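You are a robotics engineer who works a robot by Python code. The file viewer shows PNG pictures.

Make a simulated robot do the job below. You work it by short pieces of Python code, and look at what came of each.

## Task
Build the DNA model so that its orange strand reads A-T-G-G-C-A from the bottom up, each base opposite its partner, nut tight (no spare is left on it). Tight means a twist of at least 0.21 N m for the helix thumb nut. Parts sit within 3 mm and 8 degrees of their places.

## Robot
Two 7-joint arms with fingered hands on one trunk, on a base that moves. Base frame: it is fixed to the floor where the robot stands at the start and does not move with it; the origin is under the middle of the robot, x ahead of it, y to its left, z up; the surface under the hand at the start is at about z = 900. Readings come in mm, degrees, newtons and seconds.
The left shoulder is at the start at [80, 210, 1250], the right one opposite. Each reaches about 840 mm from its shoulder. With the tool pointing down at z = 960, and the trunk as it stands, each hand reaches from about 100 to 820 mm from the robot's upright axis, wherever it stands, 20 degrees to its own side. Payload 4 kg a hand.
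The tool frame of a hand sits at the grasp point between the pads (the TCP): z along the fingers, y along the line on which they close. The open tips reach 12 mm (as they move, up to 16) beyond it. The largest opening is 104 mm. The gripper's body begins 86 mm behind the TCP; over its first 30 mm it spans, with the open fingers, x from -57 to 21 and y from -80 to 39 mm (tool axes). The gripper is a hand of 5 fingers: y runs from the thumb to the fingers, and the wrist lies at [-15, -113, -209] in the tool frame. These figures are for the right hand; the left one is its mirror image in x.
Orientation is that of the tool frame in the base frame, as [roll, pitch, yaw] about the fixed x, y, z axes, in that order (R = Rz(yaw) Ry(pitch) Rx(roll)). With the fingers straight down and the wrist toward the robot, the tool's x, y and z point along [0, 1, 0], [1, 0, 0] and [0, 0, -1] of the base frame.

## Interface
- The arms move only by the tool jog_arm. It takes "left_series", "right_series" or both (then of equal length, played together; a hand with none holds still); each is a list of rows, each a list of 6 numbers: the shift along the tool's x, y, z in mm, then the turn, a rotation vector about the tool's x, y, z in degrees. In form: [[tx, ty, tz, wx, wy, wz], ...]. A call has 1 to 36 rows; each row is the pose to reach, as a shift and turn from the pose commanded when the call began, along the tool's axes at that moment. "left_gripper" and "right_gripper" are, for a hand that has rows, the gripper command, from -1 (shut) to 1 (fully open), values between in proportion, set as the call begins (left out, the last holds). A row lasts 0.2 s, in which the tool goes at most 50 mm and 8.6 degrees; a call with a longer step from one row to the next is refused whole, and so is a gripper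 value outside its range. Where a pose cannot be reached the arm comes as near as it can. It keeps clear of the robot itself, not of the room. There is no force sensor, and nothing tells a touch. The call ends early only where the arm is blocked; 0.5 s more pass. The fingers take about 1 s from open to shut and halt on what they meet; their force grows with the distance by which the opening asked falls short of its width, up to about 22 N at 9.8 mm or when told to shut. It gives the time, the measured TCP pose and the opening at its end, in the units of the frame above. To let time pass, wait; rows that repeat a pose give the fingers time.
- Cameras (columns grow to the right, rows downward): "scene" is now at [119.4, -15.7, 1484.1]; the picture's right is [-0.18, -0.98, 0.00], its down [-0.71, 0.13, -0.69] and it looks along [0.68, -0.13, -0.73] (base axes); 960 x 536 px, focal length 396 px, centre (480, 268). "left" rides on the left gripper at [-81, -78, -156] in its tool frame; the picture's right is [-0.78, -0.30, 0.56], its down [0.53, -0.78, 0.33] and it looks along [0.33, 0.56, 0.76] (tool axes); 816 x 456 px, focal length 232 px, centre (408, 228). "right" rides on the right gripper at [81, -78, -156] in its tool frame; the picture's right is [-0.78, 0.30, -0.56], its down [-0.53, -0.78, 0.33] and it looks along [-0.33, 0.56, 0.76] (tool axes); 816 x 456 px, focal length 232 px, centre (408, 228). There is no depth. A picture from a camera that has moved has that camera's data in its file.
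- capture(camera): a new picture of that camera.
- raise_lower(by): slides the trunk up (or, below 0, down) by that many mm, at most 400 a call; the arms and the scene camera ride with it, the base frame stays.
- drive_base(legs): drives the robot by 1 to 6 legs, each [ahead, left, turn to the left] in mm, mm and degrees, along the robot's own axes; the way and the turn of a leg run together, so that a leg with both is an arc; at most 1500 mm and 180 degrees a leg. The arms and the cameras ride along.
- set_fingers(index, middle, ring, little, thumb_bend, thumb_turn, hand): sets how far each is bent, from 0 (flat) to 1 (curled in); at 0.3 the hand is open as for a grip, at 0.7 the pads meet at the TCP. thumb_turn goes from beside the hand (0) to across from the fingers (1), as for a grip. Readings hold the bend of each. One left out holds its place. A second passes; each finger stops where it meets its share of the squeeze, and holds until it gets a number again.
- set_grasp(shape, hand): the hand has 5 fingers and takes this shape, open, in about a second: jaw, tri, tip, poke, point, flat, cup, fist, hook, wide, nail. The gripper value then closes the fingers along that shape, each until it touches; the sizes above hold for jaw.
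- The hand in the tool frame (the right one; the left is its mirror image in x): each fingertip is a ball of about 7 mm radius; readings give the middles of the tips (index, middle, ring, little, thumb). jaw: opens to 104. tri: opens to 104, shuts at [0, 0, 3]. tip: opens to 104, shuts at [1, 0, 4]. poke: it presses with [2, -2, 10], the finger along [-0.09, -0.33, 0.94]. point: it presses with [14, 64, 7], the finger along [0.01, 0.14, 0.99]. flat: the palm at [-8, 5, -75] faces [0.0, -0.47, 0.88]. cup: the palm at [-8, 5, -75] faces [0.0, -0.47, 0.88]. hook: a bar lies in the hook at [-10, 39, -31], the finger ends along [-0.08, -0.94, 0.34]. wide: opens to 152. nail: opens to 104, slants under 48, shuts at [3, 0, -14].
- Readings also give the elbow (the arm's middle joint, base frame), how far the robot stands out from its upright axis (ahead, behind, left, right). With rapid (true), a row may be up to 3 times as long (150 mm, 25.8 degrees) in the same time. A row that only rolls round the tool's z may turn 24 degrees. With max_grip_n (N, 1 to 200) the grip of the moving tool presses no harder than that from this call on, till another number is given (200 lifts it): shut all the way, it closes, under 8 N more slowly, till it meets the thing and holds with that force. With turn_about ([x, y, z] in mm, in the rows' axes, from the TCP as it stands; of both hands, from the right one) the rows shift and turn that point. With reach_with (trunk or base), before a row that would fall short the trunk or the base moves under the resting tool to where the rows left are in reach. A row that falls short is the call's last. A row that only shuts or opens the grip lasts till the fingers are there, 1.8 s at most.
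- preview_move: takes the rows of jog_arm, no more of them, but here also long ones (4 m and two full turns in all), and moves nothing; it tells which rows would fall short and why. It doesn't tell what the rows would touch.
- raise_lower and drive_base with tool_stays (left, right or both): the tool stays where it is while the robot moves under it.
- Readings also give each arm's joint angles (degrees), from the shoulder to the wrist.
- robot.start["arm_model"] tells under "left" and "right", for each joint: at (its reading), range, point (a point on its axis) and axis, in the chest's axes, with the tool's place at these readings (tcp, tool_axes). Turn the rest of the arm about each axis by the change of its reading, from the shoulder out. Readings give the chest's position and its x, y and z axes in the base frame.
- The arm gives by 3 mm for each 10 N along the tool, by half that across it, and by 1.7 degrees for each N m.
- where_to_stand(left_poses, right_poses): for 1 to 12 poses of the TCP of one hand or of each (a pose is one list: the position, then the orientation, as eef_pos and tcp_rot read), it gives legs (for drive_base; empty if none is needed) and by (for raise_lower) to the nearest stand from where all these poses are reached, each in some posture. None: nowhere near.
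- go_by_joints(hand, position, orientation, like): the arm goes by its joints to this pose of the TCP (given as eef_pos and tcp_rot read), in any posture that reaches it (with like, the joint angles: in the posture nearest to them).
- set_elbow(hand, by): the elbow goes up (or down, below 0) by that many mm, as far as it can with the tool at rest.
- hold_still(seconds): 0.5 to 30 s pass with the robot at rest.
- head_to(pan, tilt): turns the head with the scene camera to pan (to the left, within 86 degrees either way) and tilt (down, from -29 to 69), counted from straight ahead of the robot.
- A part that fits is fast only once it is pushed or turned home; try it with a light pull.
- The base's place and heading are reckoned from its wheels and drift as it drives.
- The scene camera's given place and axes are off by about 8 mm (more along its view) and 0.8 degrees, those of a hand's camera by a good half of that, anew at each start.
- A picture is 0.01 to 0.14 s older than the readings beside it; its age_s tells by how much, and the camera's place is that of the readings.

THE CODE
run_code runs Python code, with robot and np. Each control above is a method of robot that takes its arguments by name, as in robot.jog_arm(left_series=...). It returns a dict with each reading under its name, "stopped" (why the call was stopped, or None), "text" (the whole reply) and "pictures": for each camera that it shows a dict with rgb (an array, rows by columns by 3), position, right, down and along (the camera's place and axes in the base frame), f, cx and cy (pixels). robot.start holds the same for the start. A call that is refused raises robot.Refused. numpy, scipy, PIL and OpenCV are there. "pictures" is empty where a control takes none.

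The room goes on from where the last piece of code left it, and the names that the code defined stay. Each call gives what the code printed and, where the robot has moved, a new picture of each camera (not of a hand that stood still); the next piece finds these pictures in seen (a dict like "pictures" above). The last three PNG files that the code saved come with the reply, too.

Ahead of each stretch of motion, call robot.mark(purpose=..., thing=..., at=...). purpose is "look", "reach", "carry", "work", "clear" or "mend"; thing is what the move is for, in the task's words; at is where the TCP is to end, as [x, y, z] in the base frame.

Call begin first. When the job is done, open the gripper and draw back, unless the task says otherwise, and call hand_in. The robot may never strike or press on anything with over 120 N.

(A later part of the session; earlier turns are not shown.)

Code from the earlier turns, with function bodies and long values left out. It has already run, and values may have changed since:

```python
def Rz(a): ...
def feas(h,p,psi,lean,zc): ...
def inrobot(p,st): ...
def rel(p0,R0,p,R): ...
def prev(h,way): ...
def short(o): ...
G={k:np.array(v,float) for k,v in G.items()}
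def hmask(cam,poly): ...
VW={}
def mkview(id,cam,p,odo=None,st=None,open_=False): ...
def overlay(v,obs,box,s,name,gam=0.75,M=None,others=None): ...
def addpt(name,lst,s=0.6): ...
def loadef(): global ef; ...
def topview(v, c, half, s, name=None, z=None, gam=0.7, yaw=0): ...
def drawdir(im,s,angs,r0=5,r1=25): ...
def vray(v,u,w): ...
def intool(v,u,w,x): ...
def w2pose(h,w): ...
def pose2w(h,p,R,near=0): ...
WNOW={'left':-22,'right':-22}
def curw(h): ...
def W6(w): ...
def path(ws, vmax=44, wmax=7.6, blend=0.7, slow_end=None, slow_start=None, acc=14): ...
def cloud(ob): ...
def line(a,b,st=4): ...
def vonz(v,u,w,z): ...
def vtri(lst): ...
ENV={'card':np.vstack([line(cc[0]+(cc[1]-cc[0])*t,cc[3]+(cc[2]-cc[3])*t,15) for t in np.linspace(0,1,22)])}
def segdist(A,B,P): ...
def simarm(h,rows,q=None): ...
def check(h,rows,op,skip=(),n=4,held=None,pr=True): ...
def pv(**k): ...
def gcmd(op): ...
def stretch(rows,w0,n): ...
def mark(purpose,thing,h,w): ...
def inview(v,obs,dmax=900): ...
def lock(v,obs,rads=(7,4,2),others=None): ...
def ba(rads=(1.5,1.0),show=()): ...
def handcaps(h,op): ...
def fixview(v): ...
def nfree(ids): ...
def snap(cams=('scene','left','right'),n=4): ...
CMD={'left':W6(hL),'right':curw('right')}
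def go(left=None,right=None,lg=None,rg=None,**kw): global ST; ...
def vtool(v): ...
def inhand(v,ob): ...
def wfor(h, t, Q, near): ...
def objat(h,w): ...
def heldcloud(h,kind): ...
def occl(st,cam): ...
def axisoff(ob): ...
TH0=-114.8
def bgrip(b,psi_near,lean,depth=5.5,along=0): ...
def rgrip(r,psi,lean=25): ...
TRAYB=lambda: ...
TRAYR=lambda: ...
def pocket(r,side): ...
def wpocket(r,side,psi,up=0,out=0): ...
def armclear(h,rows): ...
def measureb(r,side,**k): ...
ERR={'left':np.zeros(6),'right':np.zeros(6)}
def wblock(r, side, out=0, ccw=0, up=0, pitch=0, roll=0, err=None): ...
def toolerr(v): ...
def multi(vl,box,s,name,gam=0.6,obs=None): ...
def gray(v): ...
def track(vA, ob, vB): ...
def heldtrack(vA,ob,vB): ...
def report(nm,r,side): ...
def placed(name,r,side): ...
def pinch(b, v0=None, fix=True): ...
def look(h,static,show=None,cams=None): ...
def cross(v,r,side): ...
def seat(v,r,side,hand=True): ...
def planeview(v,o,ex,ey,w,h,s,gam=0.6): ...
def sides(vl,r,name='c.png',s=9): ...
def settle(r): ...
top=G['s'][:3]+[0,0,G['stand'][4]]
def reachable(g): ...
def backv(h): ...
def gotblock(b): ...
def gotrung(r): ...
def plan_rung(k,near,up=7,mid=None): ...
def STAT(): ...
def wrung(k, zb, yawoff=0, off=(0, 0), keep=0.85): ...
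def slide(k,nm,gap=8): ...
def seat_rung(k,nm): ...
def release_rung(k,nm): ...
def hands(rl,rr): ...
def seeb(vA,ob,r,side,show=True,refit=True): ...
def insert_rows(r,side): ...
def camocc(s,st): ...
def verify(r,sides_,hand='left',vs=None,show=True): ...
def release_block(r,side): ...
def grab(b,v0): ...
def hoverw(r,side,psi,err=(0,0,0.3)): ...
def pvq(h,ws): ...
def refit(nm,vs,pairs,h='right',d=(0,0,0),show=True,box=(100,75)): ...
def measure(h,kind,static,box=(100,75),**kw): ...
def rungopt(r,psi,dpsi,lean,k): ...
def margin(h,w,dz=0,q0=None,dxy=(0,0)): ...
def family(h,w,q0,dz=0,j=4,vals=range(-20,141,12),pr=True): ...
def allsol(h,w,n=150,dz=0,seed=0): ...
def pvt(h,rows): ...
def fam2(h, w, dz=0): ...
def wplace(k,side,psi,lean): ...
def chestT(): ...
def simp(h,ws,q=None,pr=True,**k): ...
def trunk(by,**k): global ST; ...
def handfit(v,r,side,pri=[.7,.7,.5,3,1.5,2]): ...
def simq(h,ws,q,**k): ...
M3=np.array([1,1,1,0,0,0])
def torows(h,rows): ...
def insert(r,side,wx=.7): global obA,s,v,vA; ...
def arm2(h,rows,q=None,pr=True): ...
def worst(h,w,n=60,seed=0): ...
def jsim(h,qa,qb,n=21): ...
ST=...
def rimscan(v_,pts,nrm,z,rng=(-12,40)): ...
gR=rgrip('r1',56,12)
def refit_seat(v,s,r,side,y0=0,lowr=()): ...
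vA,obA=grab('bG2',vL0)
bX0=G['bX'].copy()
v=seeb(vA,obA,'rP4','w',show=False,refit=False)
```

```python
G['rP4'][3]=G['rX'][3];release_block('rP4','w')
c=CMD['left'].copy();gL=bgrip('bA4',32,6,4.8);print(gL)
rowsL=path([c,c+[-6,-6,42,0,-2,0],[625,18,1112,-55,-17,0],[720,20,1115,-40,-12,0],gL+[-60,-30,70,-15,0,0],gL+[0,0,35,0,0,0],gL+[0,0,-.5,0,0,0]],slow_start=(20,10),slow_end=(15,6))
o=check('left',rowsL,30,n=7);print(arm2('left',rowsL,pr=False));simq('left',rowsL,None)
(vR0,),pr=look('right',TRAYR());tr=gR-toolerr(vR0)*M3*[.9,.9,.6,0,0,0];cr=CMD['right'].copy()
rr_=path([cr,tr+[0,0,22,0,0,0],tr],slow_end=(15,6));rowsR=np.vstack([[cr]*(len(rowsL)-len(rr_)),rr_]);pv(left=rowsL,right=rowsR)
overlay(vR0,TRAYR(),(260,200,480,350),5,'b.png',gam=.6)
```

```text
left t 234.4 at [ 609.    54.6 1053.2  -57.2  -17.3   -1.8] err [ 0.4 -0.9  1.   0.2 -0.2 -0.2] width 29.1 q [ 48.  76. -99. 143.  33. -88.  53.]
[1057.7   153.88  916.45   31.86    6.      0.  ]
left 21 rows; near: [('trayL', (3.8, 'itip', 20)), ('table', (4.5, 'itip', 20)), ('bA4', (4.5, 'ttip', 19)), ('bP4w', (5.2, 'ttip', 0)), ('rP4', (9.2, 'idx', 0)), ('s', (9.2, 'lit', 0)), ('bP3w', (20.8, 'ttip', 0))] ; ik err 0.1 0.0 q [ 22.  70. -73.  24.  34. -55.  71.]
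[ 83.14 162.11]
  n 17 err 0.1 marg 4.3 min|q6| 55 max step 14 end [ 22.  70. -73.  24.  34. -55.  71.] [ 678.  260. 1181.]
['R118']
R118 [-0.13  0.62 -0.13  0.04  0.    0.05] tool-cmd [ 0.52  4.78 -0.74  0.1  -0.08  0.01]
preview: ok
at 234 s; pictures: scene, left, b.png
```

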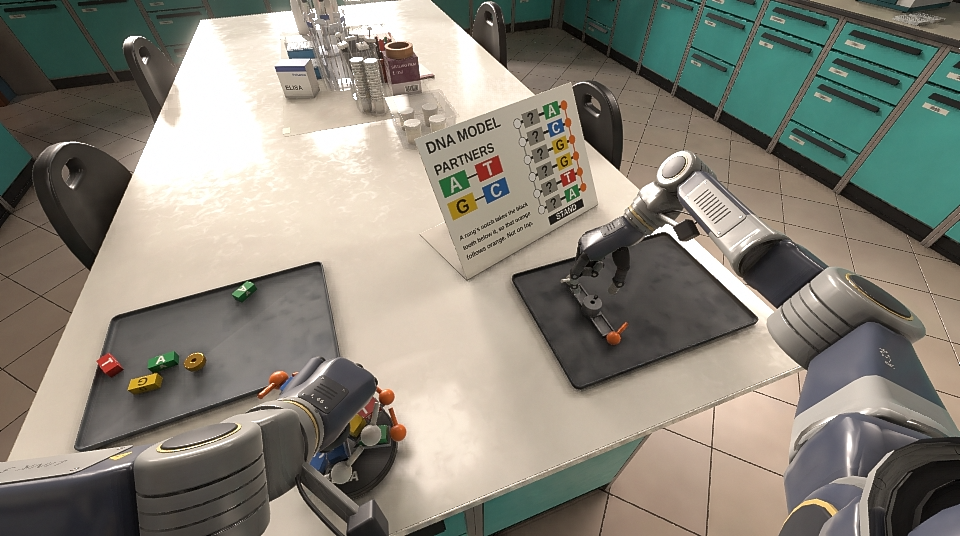

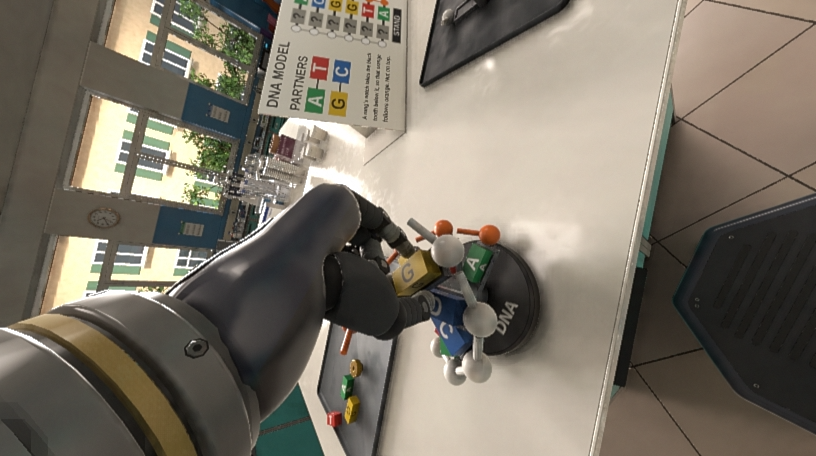

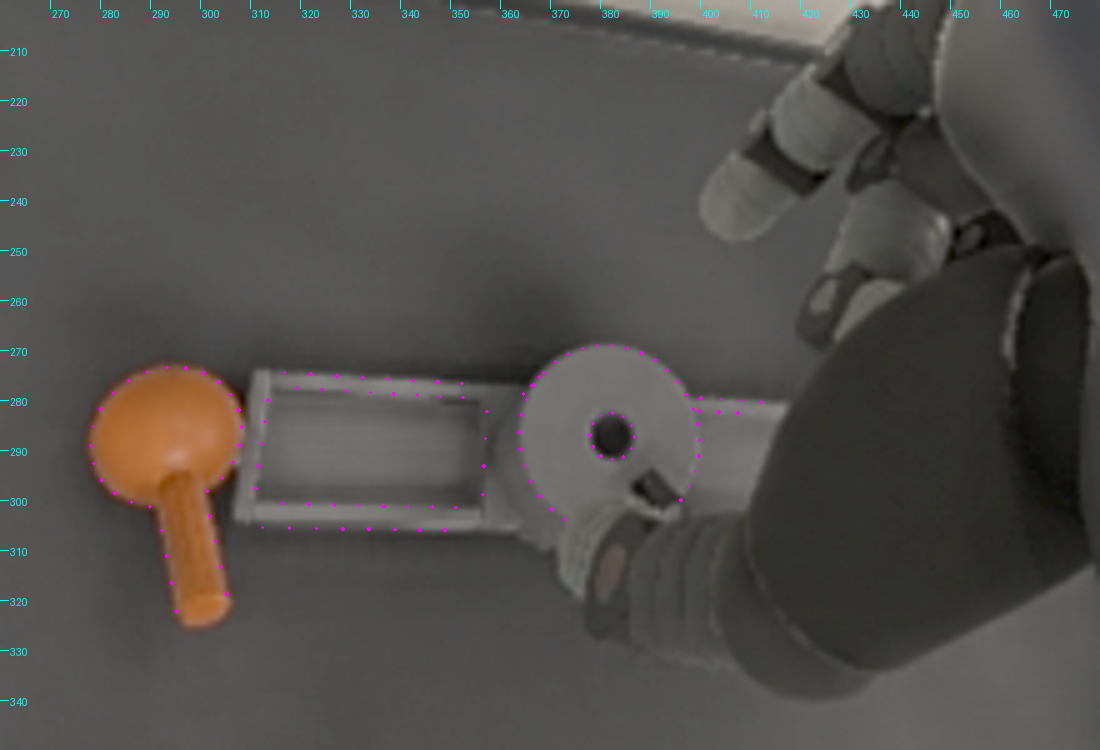

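```python
T5=np.r_[top[:2],top[2]+26,-47,12,0];D5=T5.copy();D5[2]=G['s'][2]+27*6-8
rR=path([cr,gR,gR+[0,0,70,0,0,0],[640,-230,1100,6,12,0],T5+[0,-100,25,8,0,0],T5,D5])
def hands2(rl,rr):hands(list(rl)+[rl[-1]]*len(rr),[rr[0]]*len(rl)+list(rr))
hands2(rowsL,rR)
for ln in(-24,-18,-12):
  for al in(0,3):
    g=bgrip('bT1',-69,ln,4.5,al);print(ln,al,g,check('left',[g+[0,0,20,0,0,0],g],26,pr=False,n=4))
  ws=[c,c+[-6,-6,42,0,-2,0],[625,18,1112,-55,-17,0],[720,30,1115,-50,-17,0],g+[-50,-60,80,5,0,0],g+[0,0,35,0,0,0],g];q=simq('left',ws,None)
  k5w=wplace(5,'w',-25,ln-5)+[0,0,4,0,0,0];ws2=[g,g+[0,0,60,0,0,0],[800,160,1125,-45,ln,0],[690,20,1140,-30,ln,0],k5w+[3,-5,38,0,0,0],k5w];q=simq('left',ws2,q)
  print(pvq('left',ws[1:]+ws2[1:]))
hands2(path(ws),rR)
```

```text
hand to hand [379 377 373 359 345 349 365 383 386 387 395 409 429 452 478 504 522 525 524 523 522 522 526 516 490 466 442 420 398 377 354 325 287 250 215 179 140 101  66
  49  44]
-24 0 [1004.66  386.63  916.89  -69.59  -24.      0.  ] [('trayL', (-0.0, 'ttip', 1)), ('bT1', (2.6, 'ttip', 1)), ('table', (5.2, 'itip', 1)), ('bA2', (31.9, 'idx', 1))]
-24 3 [1007.47  387.67  916.89  -69.59  -24.      0.  ] [('trayL', (0.3, 'ttip', 1)), ('bT1', (2.6, 'ttip', 1)), ('table', (5.2, 'itip', 1)), ('bA2', (34.4, 'idx', 1))]
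  n 19 err 0.1 marg 4.3 min|q6| 51 max step 15 end [  59.   68.  -70.   25.  105.  -57. -107.] [ 608.  421. 1172.]
  n 18 err 0.1 marg 1.3 min|q6| 50 max step 16 end [  13.  100.  -97.  123.   63. -113.   92.] [ 694.  214. 1344.]
ok
-18 0 [1004.66  386.63  916.89  -69.59  -18.      0.  ] [('trayL', (-0.1, 'ttip', 1)), ('bT1', (2.6, 'ttip', 1)), ('table', (5.2, 'itip', 1)), ('bA2', (35.3, 'idx', 1))]
-18 3 [1007.47  387.67  916.89  -69.59  -18.      0.  ] [('trayL', (0.3, 'ttip', 1)), ('bT1', (2.6, 'ttip', 1)), ('table', (5.2, 'itip', 1)), ('bA2', (37.8, 'idx', 1))]
  n 19 err 0.1 marg 4.3 min|q6| 56 max step 18 end [  50.   72.  -66.    8.  106.  -65. -111.] [ 640.  391. 1191.]
  n 18 err 0.1 marg 2.3 min|q6| 56 max step 18 end [  19.   96.  -93.  126.   60. -111.   91.] [ 698.  243. 1324.]
ok
-12 0 [1004.66  386.63  916.89  -69.59  -12.      0.  ] [('trayL', (-0.1, 'ttip', 1)), ('bT1', (2.6, 'ttip', 1)), ('table', (5.3, 'itip', 1)), ('bA2', (38.6, 'idx', 1))]
-12 3 [1007.47  387.67  916.89  -69.59  -12.      0.  ] [('trayL', (0.3, 'ttip', 1)), ('bT1', (2.6, 'ttip', 1)), ('table', (5.3, 'itip', 1)), ('bA2', (41.1, 'idx', 1))]
  n 19 err 10.7 marg 1.0 min|q6| 60 max step 24 end [  47.   74.  -66.    3.  105.  -69. -109.] [ 649.  380. 1200.]
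  n 18 err 9.3 marg 1.0 min|q6| 62 max step 23 end [  24.   97.  -91.  128.   60. -105.   92.] [ 696.  273. 1328.]
joint 4 at its end (1 |10.0
hand to hand [379 373 354 352 370 401 432 466 499 534 570 606 643 680 716 750 723 721 719 719 715 713 685 658 631 592 553 514 473 431 389 348 310 269 224 179 144 134 131]
at 234 s; pictures: scene
```

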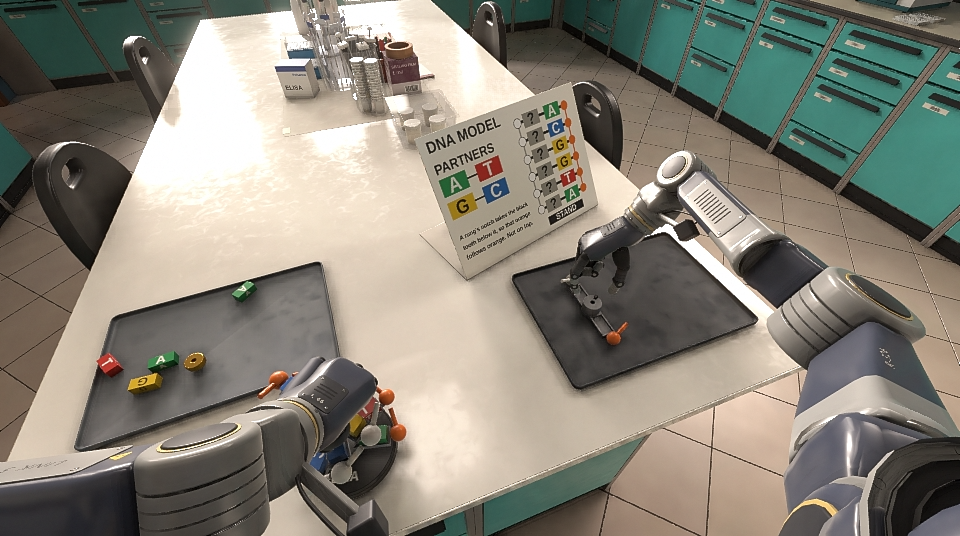

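```python
gL=bgrip('bT1',-69,-21,4.4);T=ENV['trayL']
nr=T[(np.linalg.norm(T[:,:2]-gL[:2],axis=1)<32)];u=nr[-1]-nr[0];u/=np.linalg.norm(u);nrm=np.array([u[1],-u[0],0]);nrm*=np.sign(nrm@(nr[0]-gL[:3]))
print(((nr-gL[:3])@Rz(gL[3])).round(1)[::2])
print(fam2('left',wplace(5,'w',-25,-26)+[0,0,4,0,0,0])[0])
rowsL=path([c,c+[-6,-6,42,0,-2,0],[625,18,1112,-55,-17,0],[720,30,1115,-50,-17,0],gL+[-40,-50,85,5,0,0],gL+[0,0,50,0,0,0],gL+[0,0,22,0,0,0]],slow_start=(20,10))
o=check('left',rowsL,30,n=6);print(arm2('left',rowsL,pr=False))
rowsR=np.vstack([[cr]*(len(rowsL)-len(rr_)),rr_])
if pv(left=rowsL,right=rowsR) and o[0][1][0]>2:
    mark('reach','base T and last rung','left',gL);go(left=rowsL,right=rowsR);print(ST['left_elbow'])
    (vL0,),pl=look('left',TRAYB());(vR0,),pr=look('right',TRAYR());vs=verify('rP4','ow',hand=None)
    eR=(pose2w('right',*vtool(vR0),WNOW['right'])-gR)*M3;print('R off',eR)
    overlay(vL0,TRAYB(),(340,190,500,330),6,'a.png',gam=.7)
    for z in(908,912,916):print(z,[(i,np.round(rimscan(VW[i],nr,nrm,z,(-3,25)),1)) for i in(vL0['id'],'L92','L114','S95') if i in VW])
```

```text
[[-26.9 -14.3  -7. ]
 [-23.9  -9.1  -7. ]
 [-20.9  -3.9  -7. ]
 [-18.    1.3  -7. ]
 [-15.    6.5  -7. ]
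 [-12.   11.7  -7. ]
 [ -9.   16.9  -7. ]
 [ -6.1  22.1  -7. ]
 [ -3.1  27.3  -7. ]]
(np.float64(13.852662722604649), array([  13.98,  110.  , -101.93,  124.21,   69.6 , -101.15,   97.1 ]), array([ 679.39,  220.95, 1396.87]))
left 20 rows; near: [('bP4w', (5.2, 'ttip', 0)), ('rP4', (9.2, 'idx', 0)), ('s', (9.2, 'lit', 0)), ('bT1', (14.1, 'ttip', 19)), ('bP3w', (20.7, 'ttip', 0)), ('trayL', (22.0, 'ttip', 19))] ; ik err 0.1 0.0 q [  58.   70.  -70.   25.  103.  -61. -103.]
[147.92 179.34]
preview: ok
left t 239.7 at [1004.   386.   938.2  -69.2  -20.8    0.2] err [-0.6 -0.6 -0.8  0.4  0.2  0.2] width 28.8 q [  60.   70.  -68.   28.  100.  -61. -101.]
right t 239.7 at [ 643.9 -412.9  922.1   56.    11.9   -0.2] err [-0.1  5.3 -0.8 -0.  -0.1 -0.2] width 50.8 q [ 38.  69. -75.  29. 105. -89. -88.]
[606.3, 423.4, 1180.3]
['L119']
L119 [-0.5   1.03  0.61 -0.22  0.16 -0.03] tool-cmd [-1.69  0.44  0.14  0.23  0.38  0.03]
['R120']
R120 [-0.37  0.95  0.1   0.02 -0.01  0.02] tool-cmd [-0.78  6.06 -0.91  0.09 -0.14 -0.02]
['S121']
rP4 off axis/height [0.15 0.05 0.83] yaw-nominal 0.7 tilt [-0.2  0.1]
[29] q4o bottom off pocket (out, ccw, up) [-0.1  -0.33  0.49] yaw -0.56 roll,pitch 1.06 0.3
[42] q4w bottom off pocket (out, ccw, up) [0.04 0.31 0.8 ] yaw 0.63 roll,pitch -0.59 0.11
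R off [-1.25  1.76 -0.46  0.   -0.   -0.  ]
908 [('L119', array([6.9, 5.7])), ('L92', array([-3. ,  5.2])), ('L114', array([11.7,  3.3])), ('S95', array([8.2, 5.1]))]
912 [('L119', array([6.2, 6.5])), ('L92', array([-3. ,  4.6])), ('L114', array([5.2, 3.1])), ('S95', array([5. , 3.8]))]
916 [('L119', array([5.6, 7. ])), ('L92', array([-3. ,  2.7])), ('L114', array([-0.4,  4.3])), ('S95', array([1.9, 1.7]))]
at 240 s; pictures: scene, right, left, b.png, a.png
```

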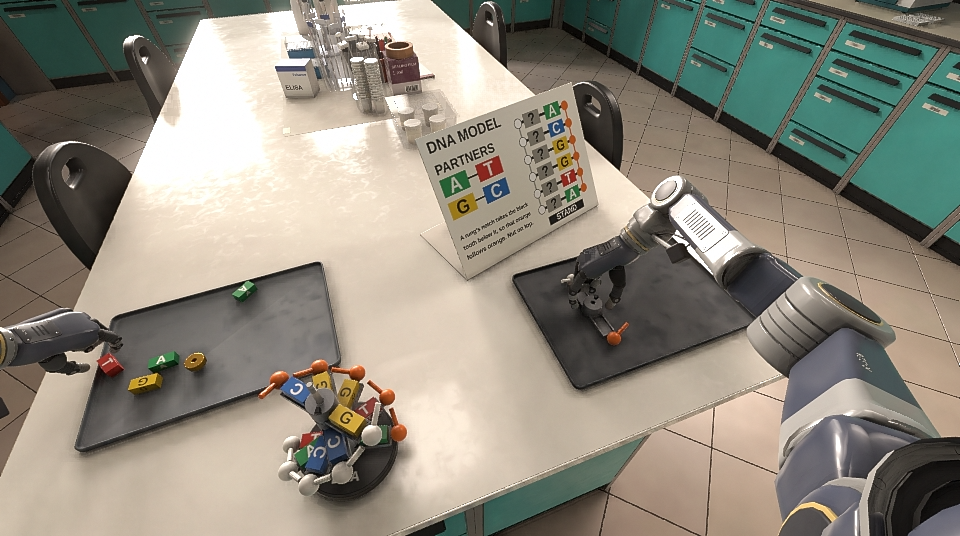

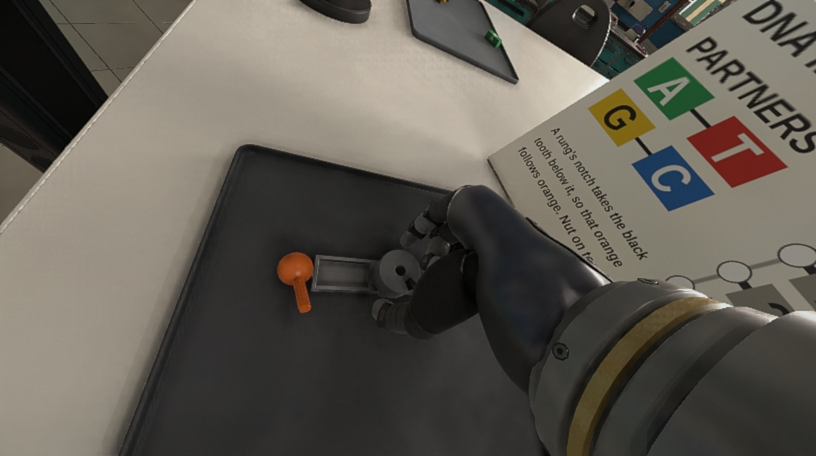

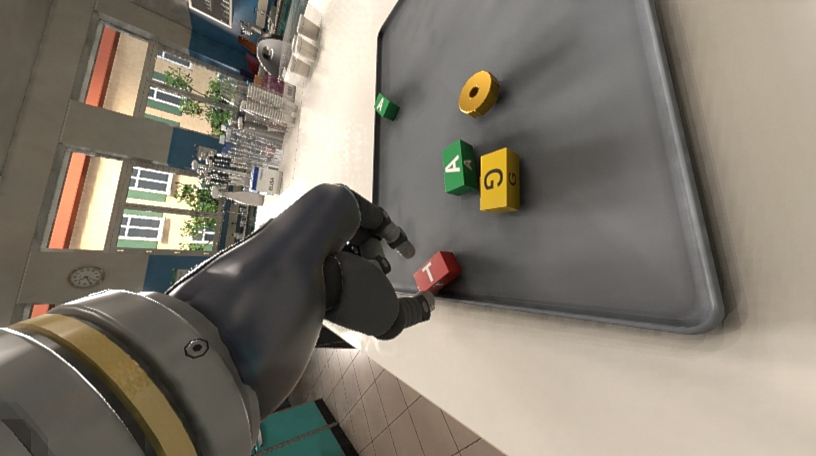

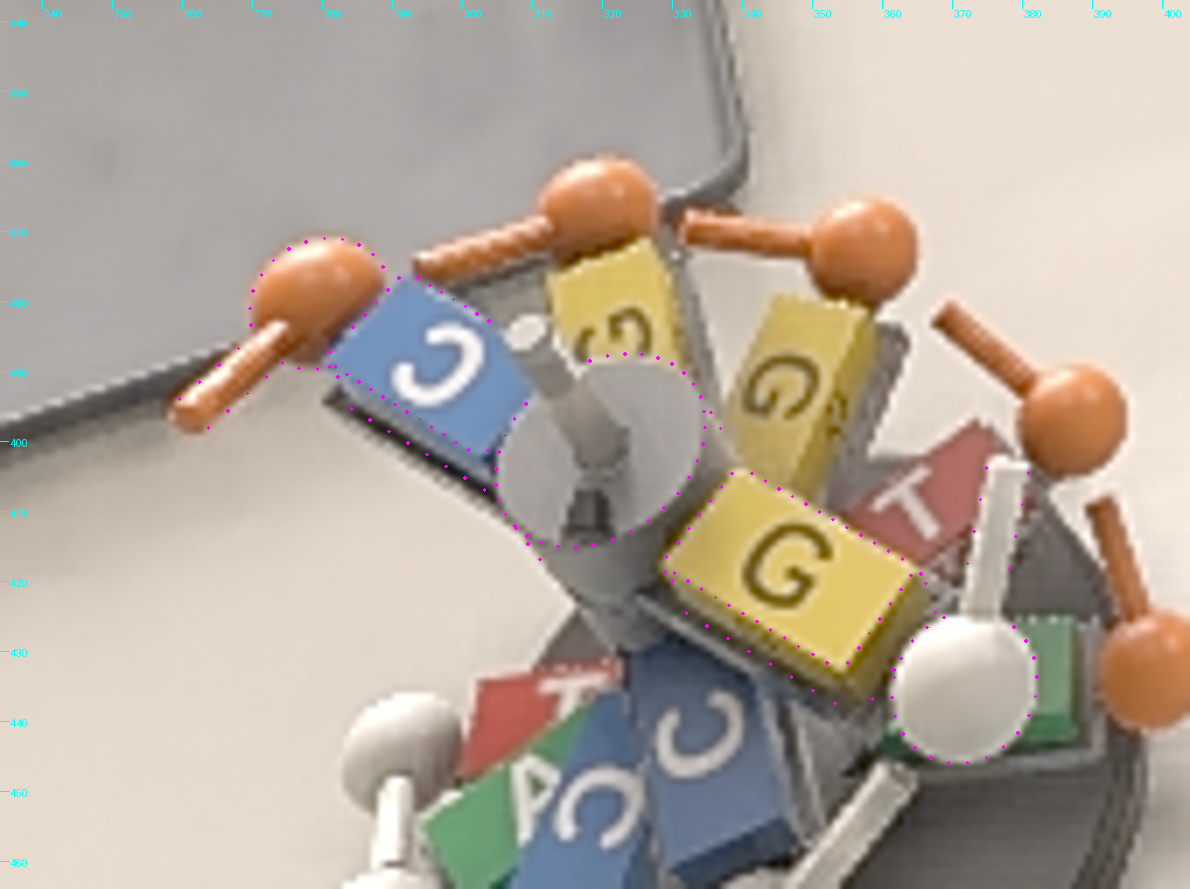

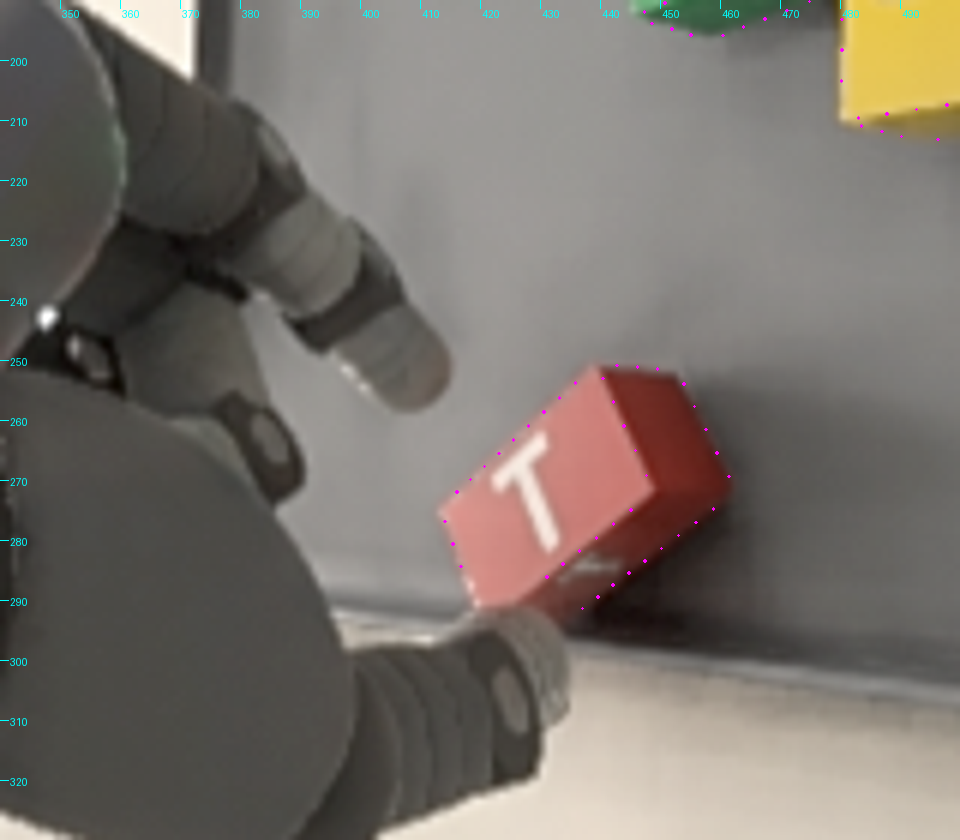

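```python
gL=bgrip('bT1',-69,-21,4.4,-3);gL[:3]+=Rz(gL[3])@[0.8,0,0]
tl=gL-toolerr(vL0)*M3*[.9,.9,.5,0,0,0]+[0,0,-.3,0,0,0]
go(left=path([CMD['left'],tl+[0,0,14,0,0,0],tl],slow_end=(14,5),vmax=10),right=[CMD['right']-eR*[1.1,1.1,0,0,0,0]],lg=gcmd(25))
(vL0,),pl=look('left',TRAYB());(vR0,),pr=look('right',TRAYR())
eL=(pose2w('left',*vtool(vL0),WNOW['left'])-gL)*M3;eR=(pose2w('right',*vtool(vR0),WNOW['right'])-gR)*M3;print('L off',eL,'R off',eR,ST['left_fingertips'])
overlay(vL0,TRAYB(),(360,220,480,320),7,'a.png',gam=.7)
```

```text
left t 241.1 at [1002.7  384.6  918.9  -69.3  -20.8    0. ] err [-0.9  0.1  2.2  0.3  0.2  0. ] width 22.3 q [  58.   68.  -67.   25.  100.  -60. -104.]
right t 241.1 at [ 645.2 -415.4  924.    56.    11.9   -0.2] err [-0.1  4.7  1.1 -0.  -0.1 -0.2] width 50.8 q [ 38.  70. -75.  28. 105. -89. -88.]
['L122']
L122 [-1.17  0.09  0.21 -0.15  0.21 -0.04] tool-cmd [-1.7   0.22  1.95  0.28  0.37 -0.04]
['R123']
R123 [-0.86  0.26 -1.04 -0.01 -0.02  0.02] tool-cmd [-1.57  5.3  -0.04  0.12 -0.11 -0.12]
L off [-0.18 -0.18  1.58  0.    0.   -0.  ] R off [-0.66 -0.94  0.41  0.   -0.   -0.  ] [[0.3, 19.1, 3.3], [8.8, -3.9, -46.1], [24.7, -7.3, -54.5], [36.2, -8.6, -62.2], [-0.3, -19.6, 2.6]]
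at 241 s; pictures: scene, left, a.png
```

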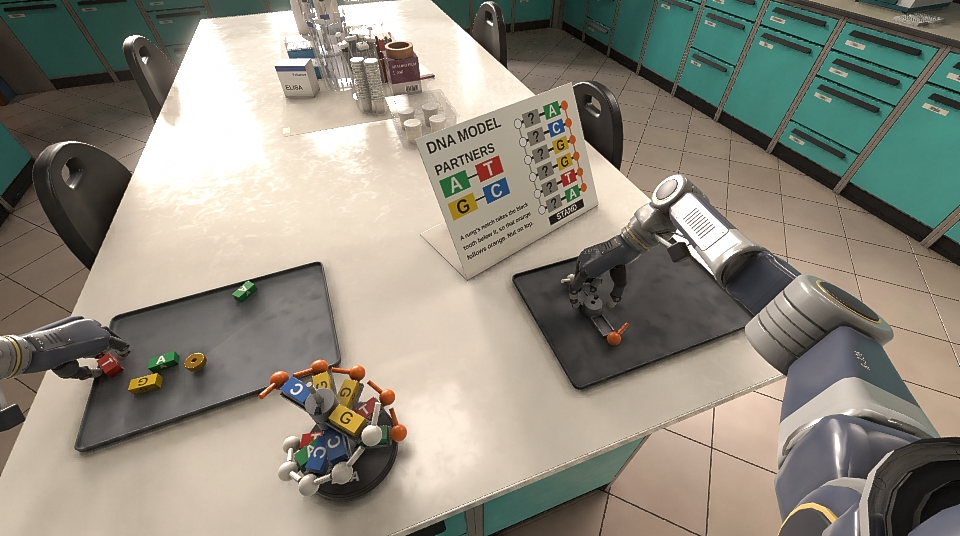

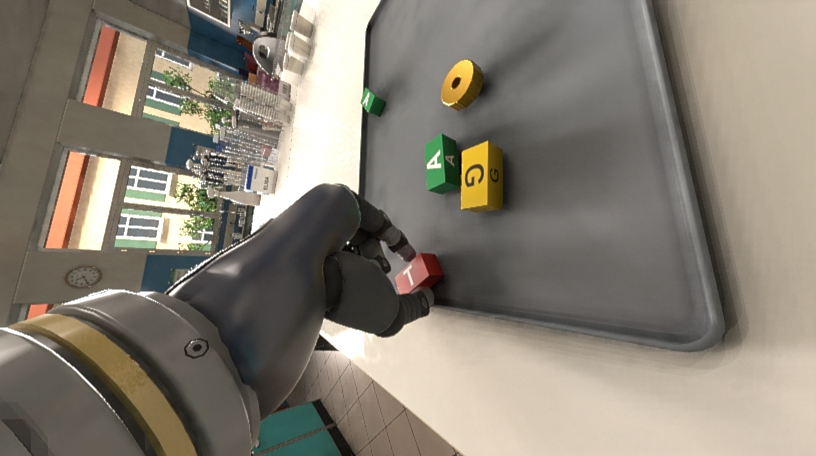

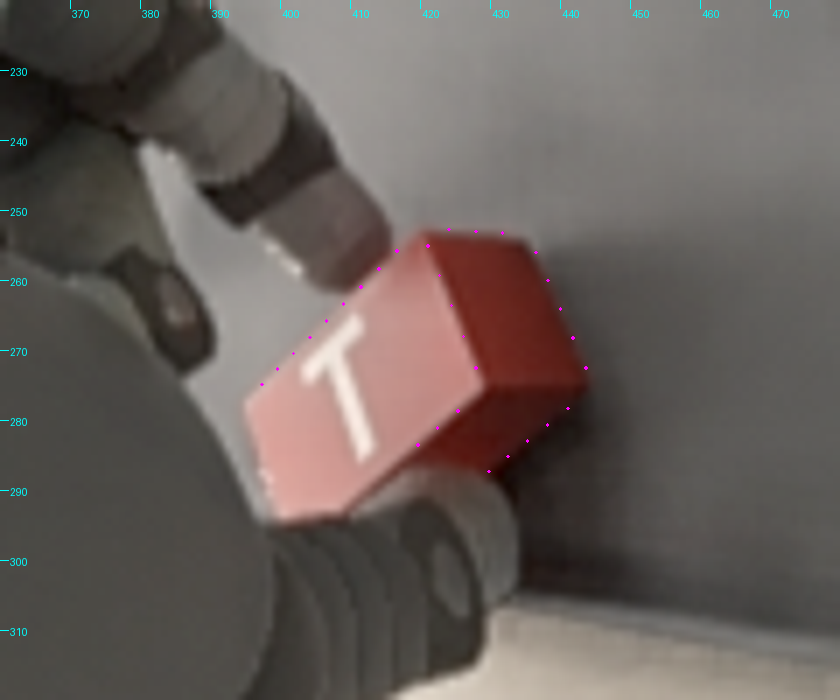

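```python
go(left=[CMD['left']-[0,0,1.7,0,0,0]],right=[CMD['right']-[0,0,.6,0,0,0]]);print(ST['left_fingertips'])
go(left=[CMD['left']],right=[CMD['right']],lg=-1,rg=-1,max_grip_n=10)
vA,obA=gotblock('bT1');vR,obR=gotrung('r1')
k=5;wT=wfor('right',top+[0,0,27+7],Rz(TH0+36*k),-47)-[0,3,0,0,0,0];cr=CMD['right'].copy();print(wT)
rows=path([cr,cr+[0,0,70,0,0,0],[640,-230,1105,6,12,0],wT+[0,-100,22,10,0,0],wT],slow_start=(15,10),slow_end=(25,10))
dn=path([wT,wfor('right',G['s'][:3]+[0,0,27*(k+1)],Rz(TH0+36*k),-47)])
check('right',rows,32,held=heldcloud('right','r'),n=6);pv(right=np.vstack([rows,dn]));hands([CMD['left']],np.vstack([rows,dn]))
for x in simarm('right',np.vstack([rows,dn]))[::2]:print(x[0].round(),round(x[1],1),x[3].round())
```

```text
left t 241.7 at [1003.1  385.5  916.1  -69.2  -20.9    0.2] err [-0.5  1.   1.1  0.4  0.1  0.2] width 22.4 q [  58.   68.  -67.   25.  100.  -60. -104.]
right t 241.7 at [ 644.9 -415.8  923.9   56.    11.9   -0.2] err [-0.4  4.3  1.6 -0.  -0.1 -0.2] width 50.8 q [ 38.  70. -75.  28. 105. -89. -88.]
[[0.3, 19.1, 3.3], [8.8, -3.9, -46.1], [24.7, -7.3, -54.5], [36.2, -8.6, -62.2], [0.5, -19.7, 2.6]]
left t 243.1 at [1001.2  385.6  915.9  -69.3  -20.8    0. ] err [-2.4  1.1  0.9  0.3  0.2  0. ] width 17.4 q [  58.   68.  -67.   25.  100.  -60. -104.]
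right t 243.1 at [ 645.8 -414.9  922.7   56.    11.9   -0.2] err [ 0.5  5.2  0.4 -0.  -0.1 -0.2] width 31.0 q [ 38.  70. -75.  28. 105. -89. -88.]
['L124']
L124 [-0.1   0.42  0.49 -0.1   0.08 -0.1 ] tool-cmd [-1.86  1.53  0.62  0.34  0.28  0.07]
edges 27 median px 0.054
bHL124 [1004.58  387.68  921.52   19.31    0.44   -0.08] moved [-0.07  1.06  0.13 -1.1 ] sd [0.35 0.15 0.29 0.58 0.57 0.49]
grip point in block frame [-3.23 -0.74 -5.97] [-0.7, 14.0, 4.4] [0.2, -15.5, 2.4]
['R125']
R125 [0. 0. 0. 0. 0. 0.] tool-cmd [ 0.45  5.57  0.08  0.11 -0.14 -0.1 ]
edges 107 median px 0.092
rHR125 [ 645.45 -414.63  931.5   169.51   -0.24   -0.08] moved [ 1.04 -0.78  0.6   1.3 ]
grip point in rung frame [-0.28 -0.2  -9.17] [1.4, 21.9, 3.7] [-0.4, -24.3, 3.4]
[ 644.5    71.54 1131.03  -48.2    12.06   -0.26]
right 22 rows; near: [('held-s', (9.7, '', 20)), ('table', (18.2, 'ttip', 0)), ('s', (22.0, 'ttip', 20)), ('held-rP4', (43.4, '', 21)), ('held-trayR', (43.6, '', 0)), ('held-bP4w', (55.2, '', 21))] ; ik err 0.1 0.0 q [ -19.   97.  -88.   92.   62. -111.  134.]
preview: ok
hand to hand [732 735 741 739 712 687 658 620 582 544 505 466 426 387 350 312 270 239 221 211 201 194 190 182 174 171]
[ 36.  71. -75.  25. 105. -90. -89.] 0.0 [ 375. -399. 1186.]
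[ 38.  73. -75.  30. 106. -92. -85.] 0.0 [ 367. -406. 1196.]
[ 49.  73. -74.  54. 105. -86. -62.] 0.1 [ 320. -425. 1198.]
[ 56.  73. -76.  77. 100. -75. -34.] 0.1 [ 282. -432. 1196.]
[ 59.  76. -78.  96.  91. -67.  -3.] 0.1 [ 269. -439. 1214.]
[ 56.  83. -80. 109.  78. -64.  33.] 0.1 [ 288. -443. 1248.]
[ 43.  90. -80. 117.  65. -73.  70.] 0.0 [ 353. -429. 1285.]
[ 23.  96. -80. 116.  61. -90. 100.] 0.1 [ 442. -373. 1318.]
[  -1.   99.  -84.  106.   63. -105.  123.] 0.0 [ 513. -275. 1334.]
[ -13.   98.  -86.   97.   63. -110.  131.] 0.0 [ 534. -215. 1330.]
[ -18.   97.  -87.   93.   62. -111.  133.] 0.0 [ 539. -192. 1328.]
[ -19.   96.  -88.   92.   62. -111.  135.] 0.1 [ 541. -183. 1323.]
[ -20.   93.  -92.   92.   59. -108.  137.] 0.0 [ 542. -181. 1305.]
at 243 s; pictures: scene, right, left, a.png, b.png
```

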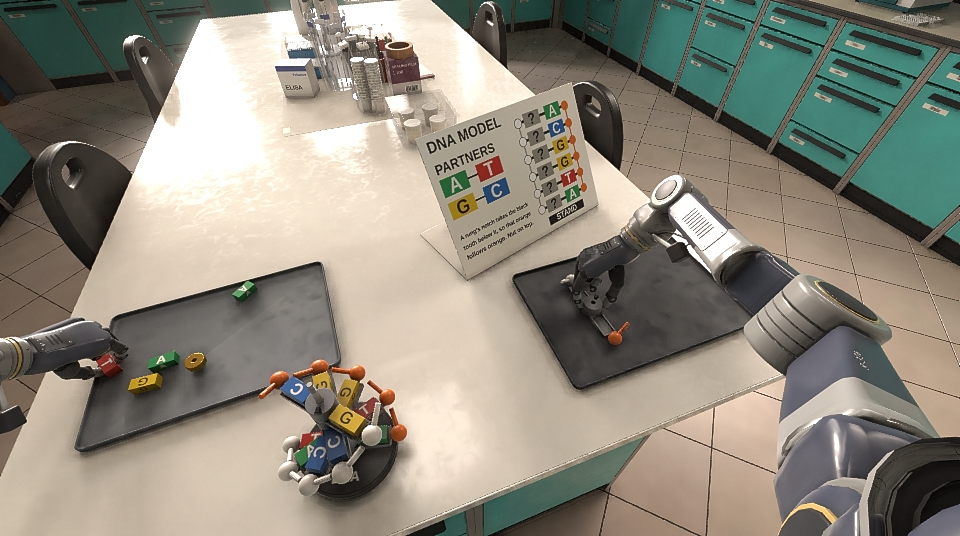

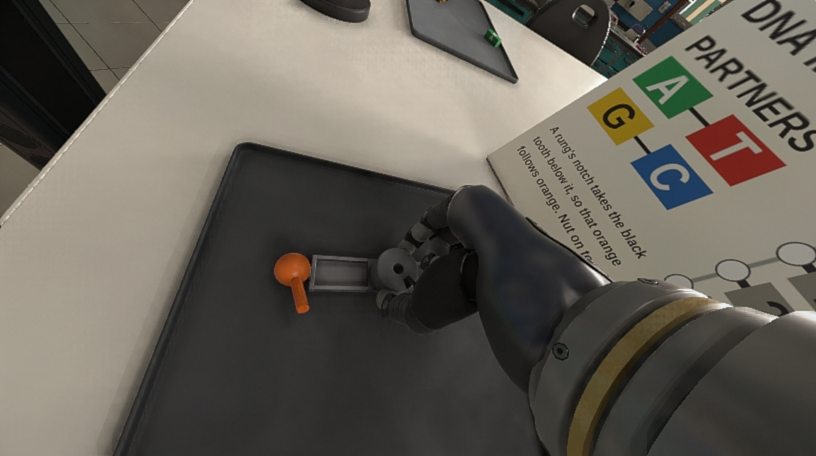

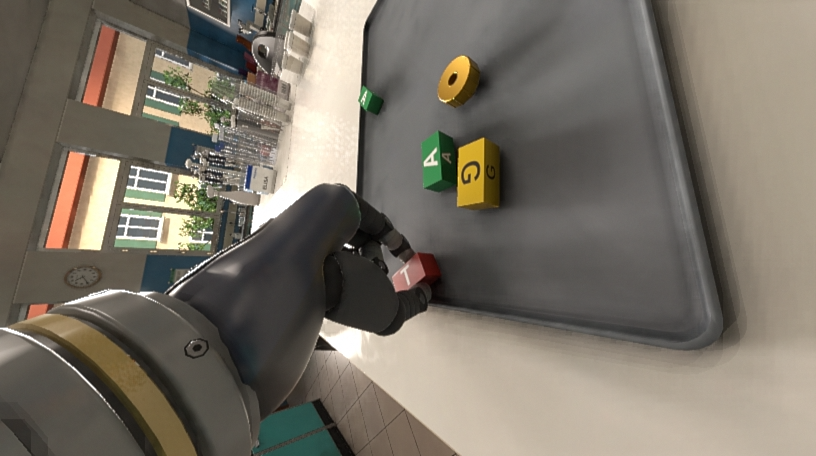

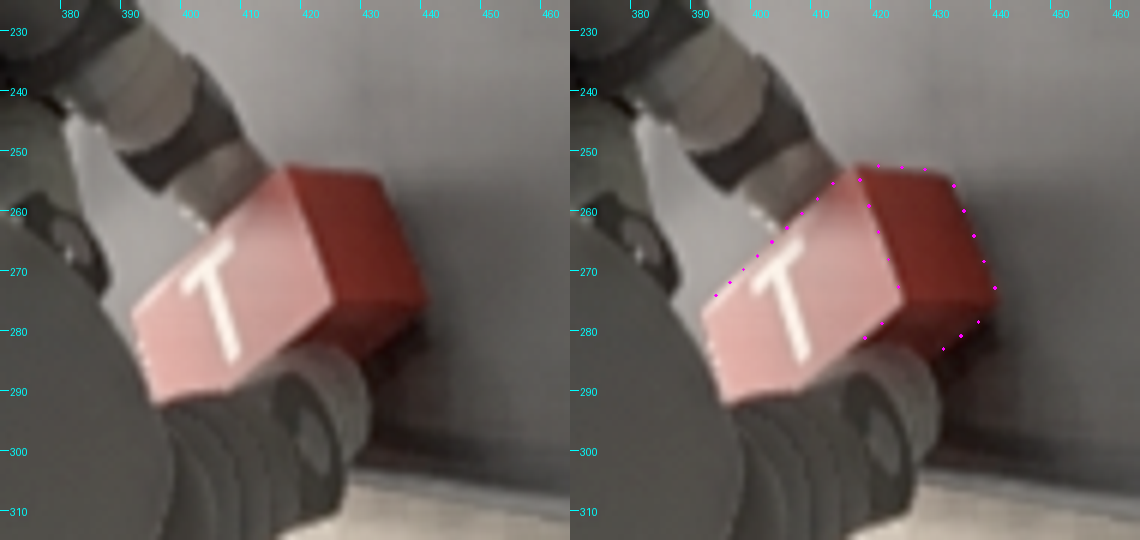

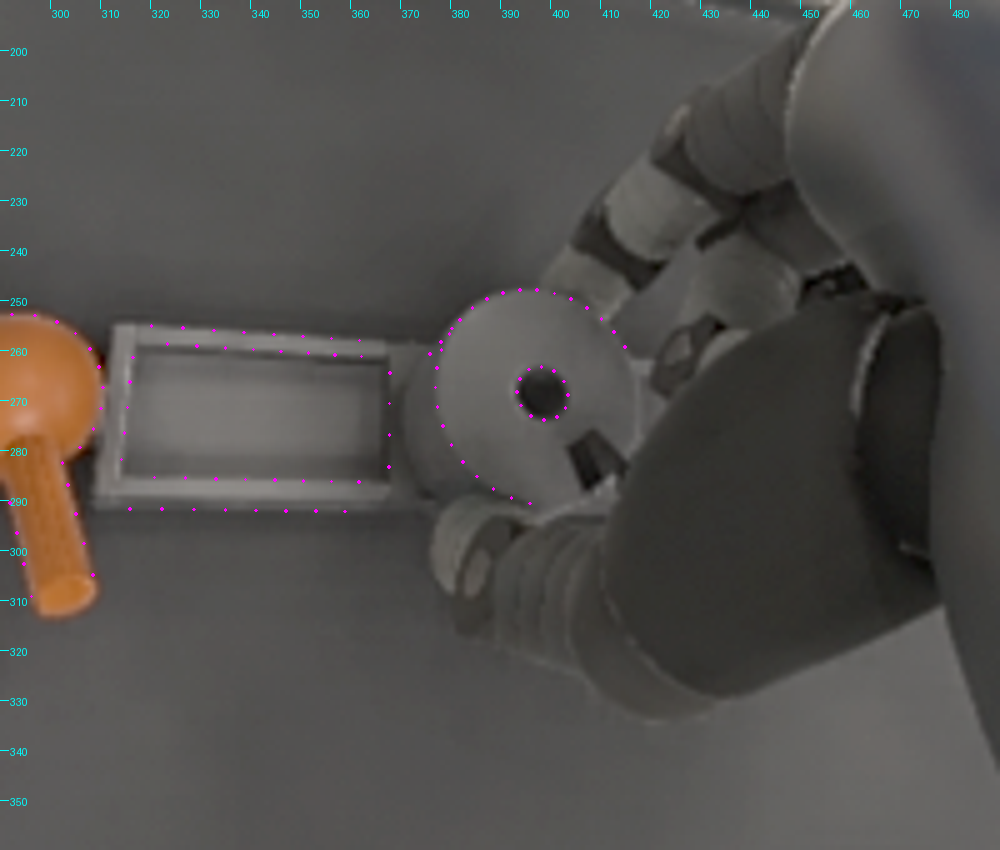

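```python
import inspect
print(k,wT,len(rows))
print(WNOW,ERR)
print(pvt('right',rows))
```

```text
5 [ 644.5    71.54 1131.03  -48.2    12.06   -0.26] 22
{'left': np.float64(-69.30000000000001), 'right': np.float64(55.95875900253981)} {'left': array([-0.43, -1.38,  1.73,  0.47, -0.28, -0.14]), 'right': array([-0.92,  4.26,  2.64, -0.28, -0.25, -0.21])}
({'every row is in reach': ''}, 22)
at 243 s; pictures: scene
```

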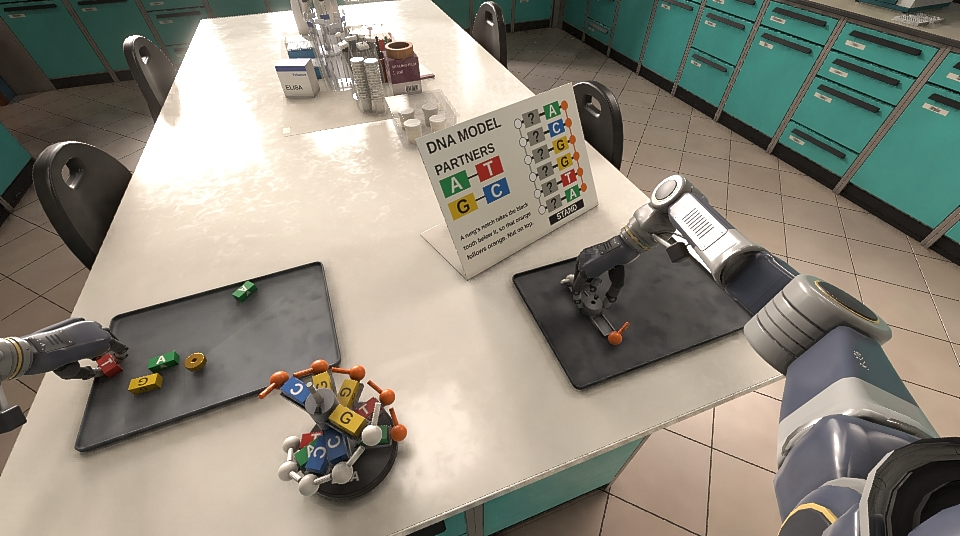

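```python
check('right',rows,36,held=heldcloud('right','r'),skip=['r1'] )
mark('carry','last rung','right',wT);go(right=rows)
nm,vs,pairs=measure('right','r',STAT());print(axisoff(nm),top, G[nm][2]-27-top[2])
```

```text
right 22 rows; near: [('held-s', (9.7, '', 20)), ('table', (18.2, 'ttip', 0)), ('s', (22.9, 'ttip', 20)), ('held-rP4', (43.4, '', 21))] ; ik err 0.1 0.0 q [ -19.   97.  -88.   92.   62. -111.  134.]
right t 248.4 at [ 644.4   75.6 1131.6  -48.5   12.2   -0.3] err [-0.1  4.1  0.5 -0.3  0.1 -0. ] width 29.5 q [ -20.  105.  -95.   92.   71. -105.  138.]
['S126', 'R126']
edges 728 median px 0.221
rH126 [ 644.42   75.55 1139.33   66.35   -0.71    1.39] sd [0.14 0.15 0.32 0.14 0.26 0.39] 
 slip in hand [-0.22  0.88  1.3 ] [ 0.65 -1.48 -1.25] 
 n [array([-0.81, -0.52,  0.21,  0.04, -0.05, -0.03]), array([-0.41, -0.01,  0.4 , -0.13,  0.11,  0.02])] 
 tool-cmd [-0.66  4.3   0.45 -0.2  -0.02  0.04]
edges 728 median px 0.22
rH126 [ 644.46   75.68 1139.62   66.35   -0.74    1.4 ] slip [-0.01 -0.    0.  ] n [array([-0.82, -0.49,  0.23,  0.04, -0.04, -0.04]), array([-0.37,  0.12,  0.7 , -0.16,  0.14,  0.02])] tool-cmd [-0.62  4.42  0.74 -0.21 -0.06  0.03] [48, 107]
[-0.64  0.45  6.43] [ 644.44   74.88 1106.2 ] 6.417526037129619
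at 248 s; pictures: scene, right, a.png, b.png
```

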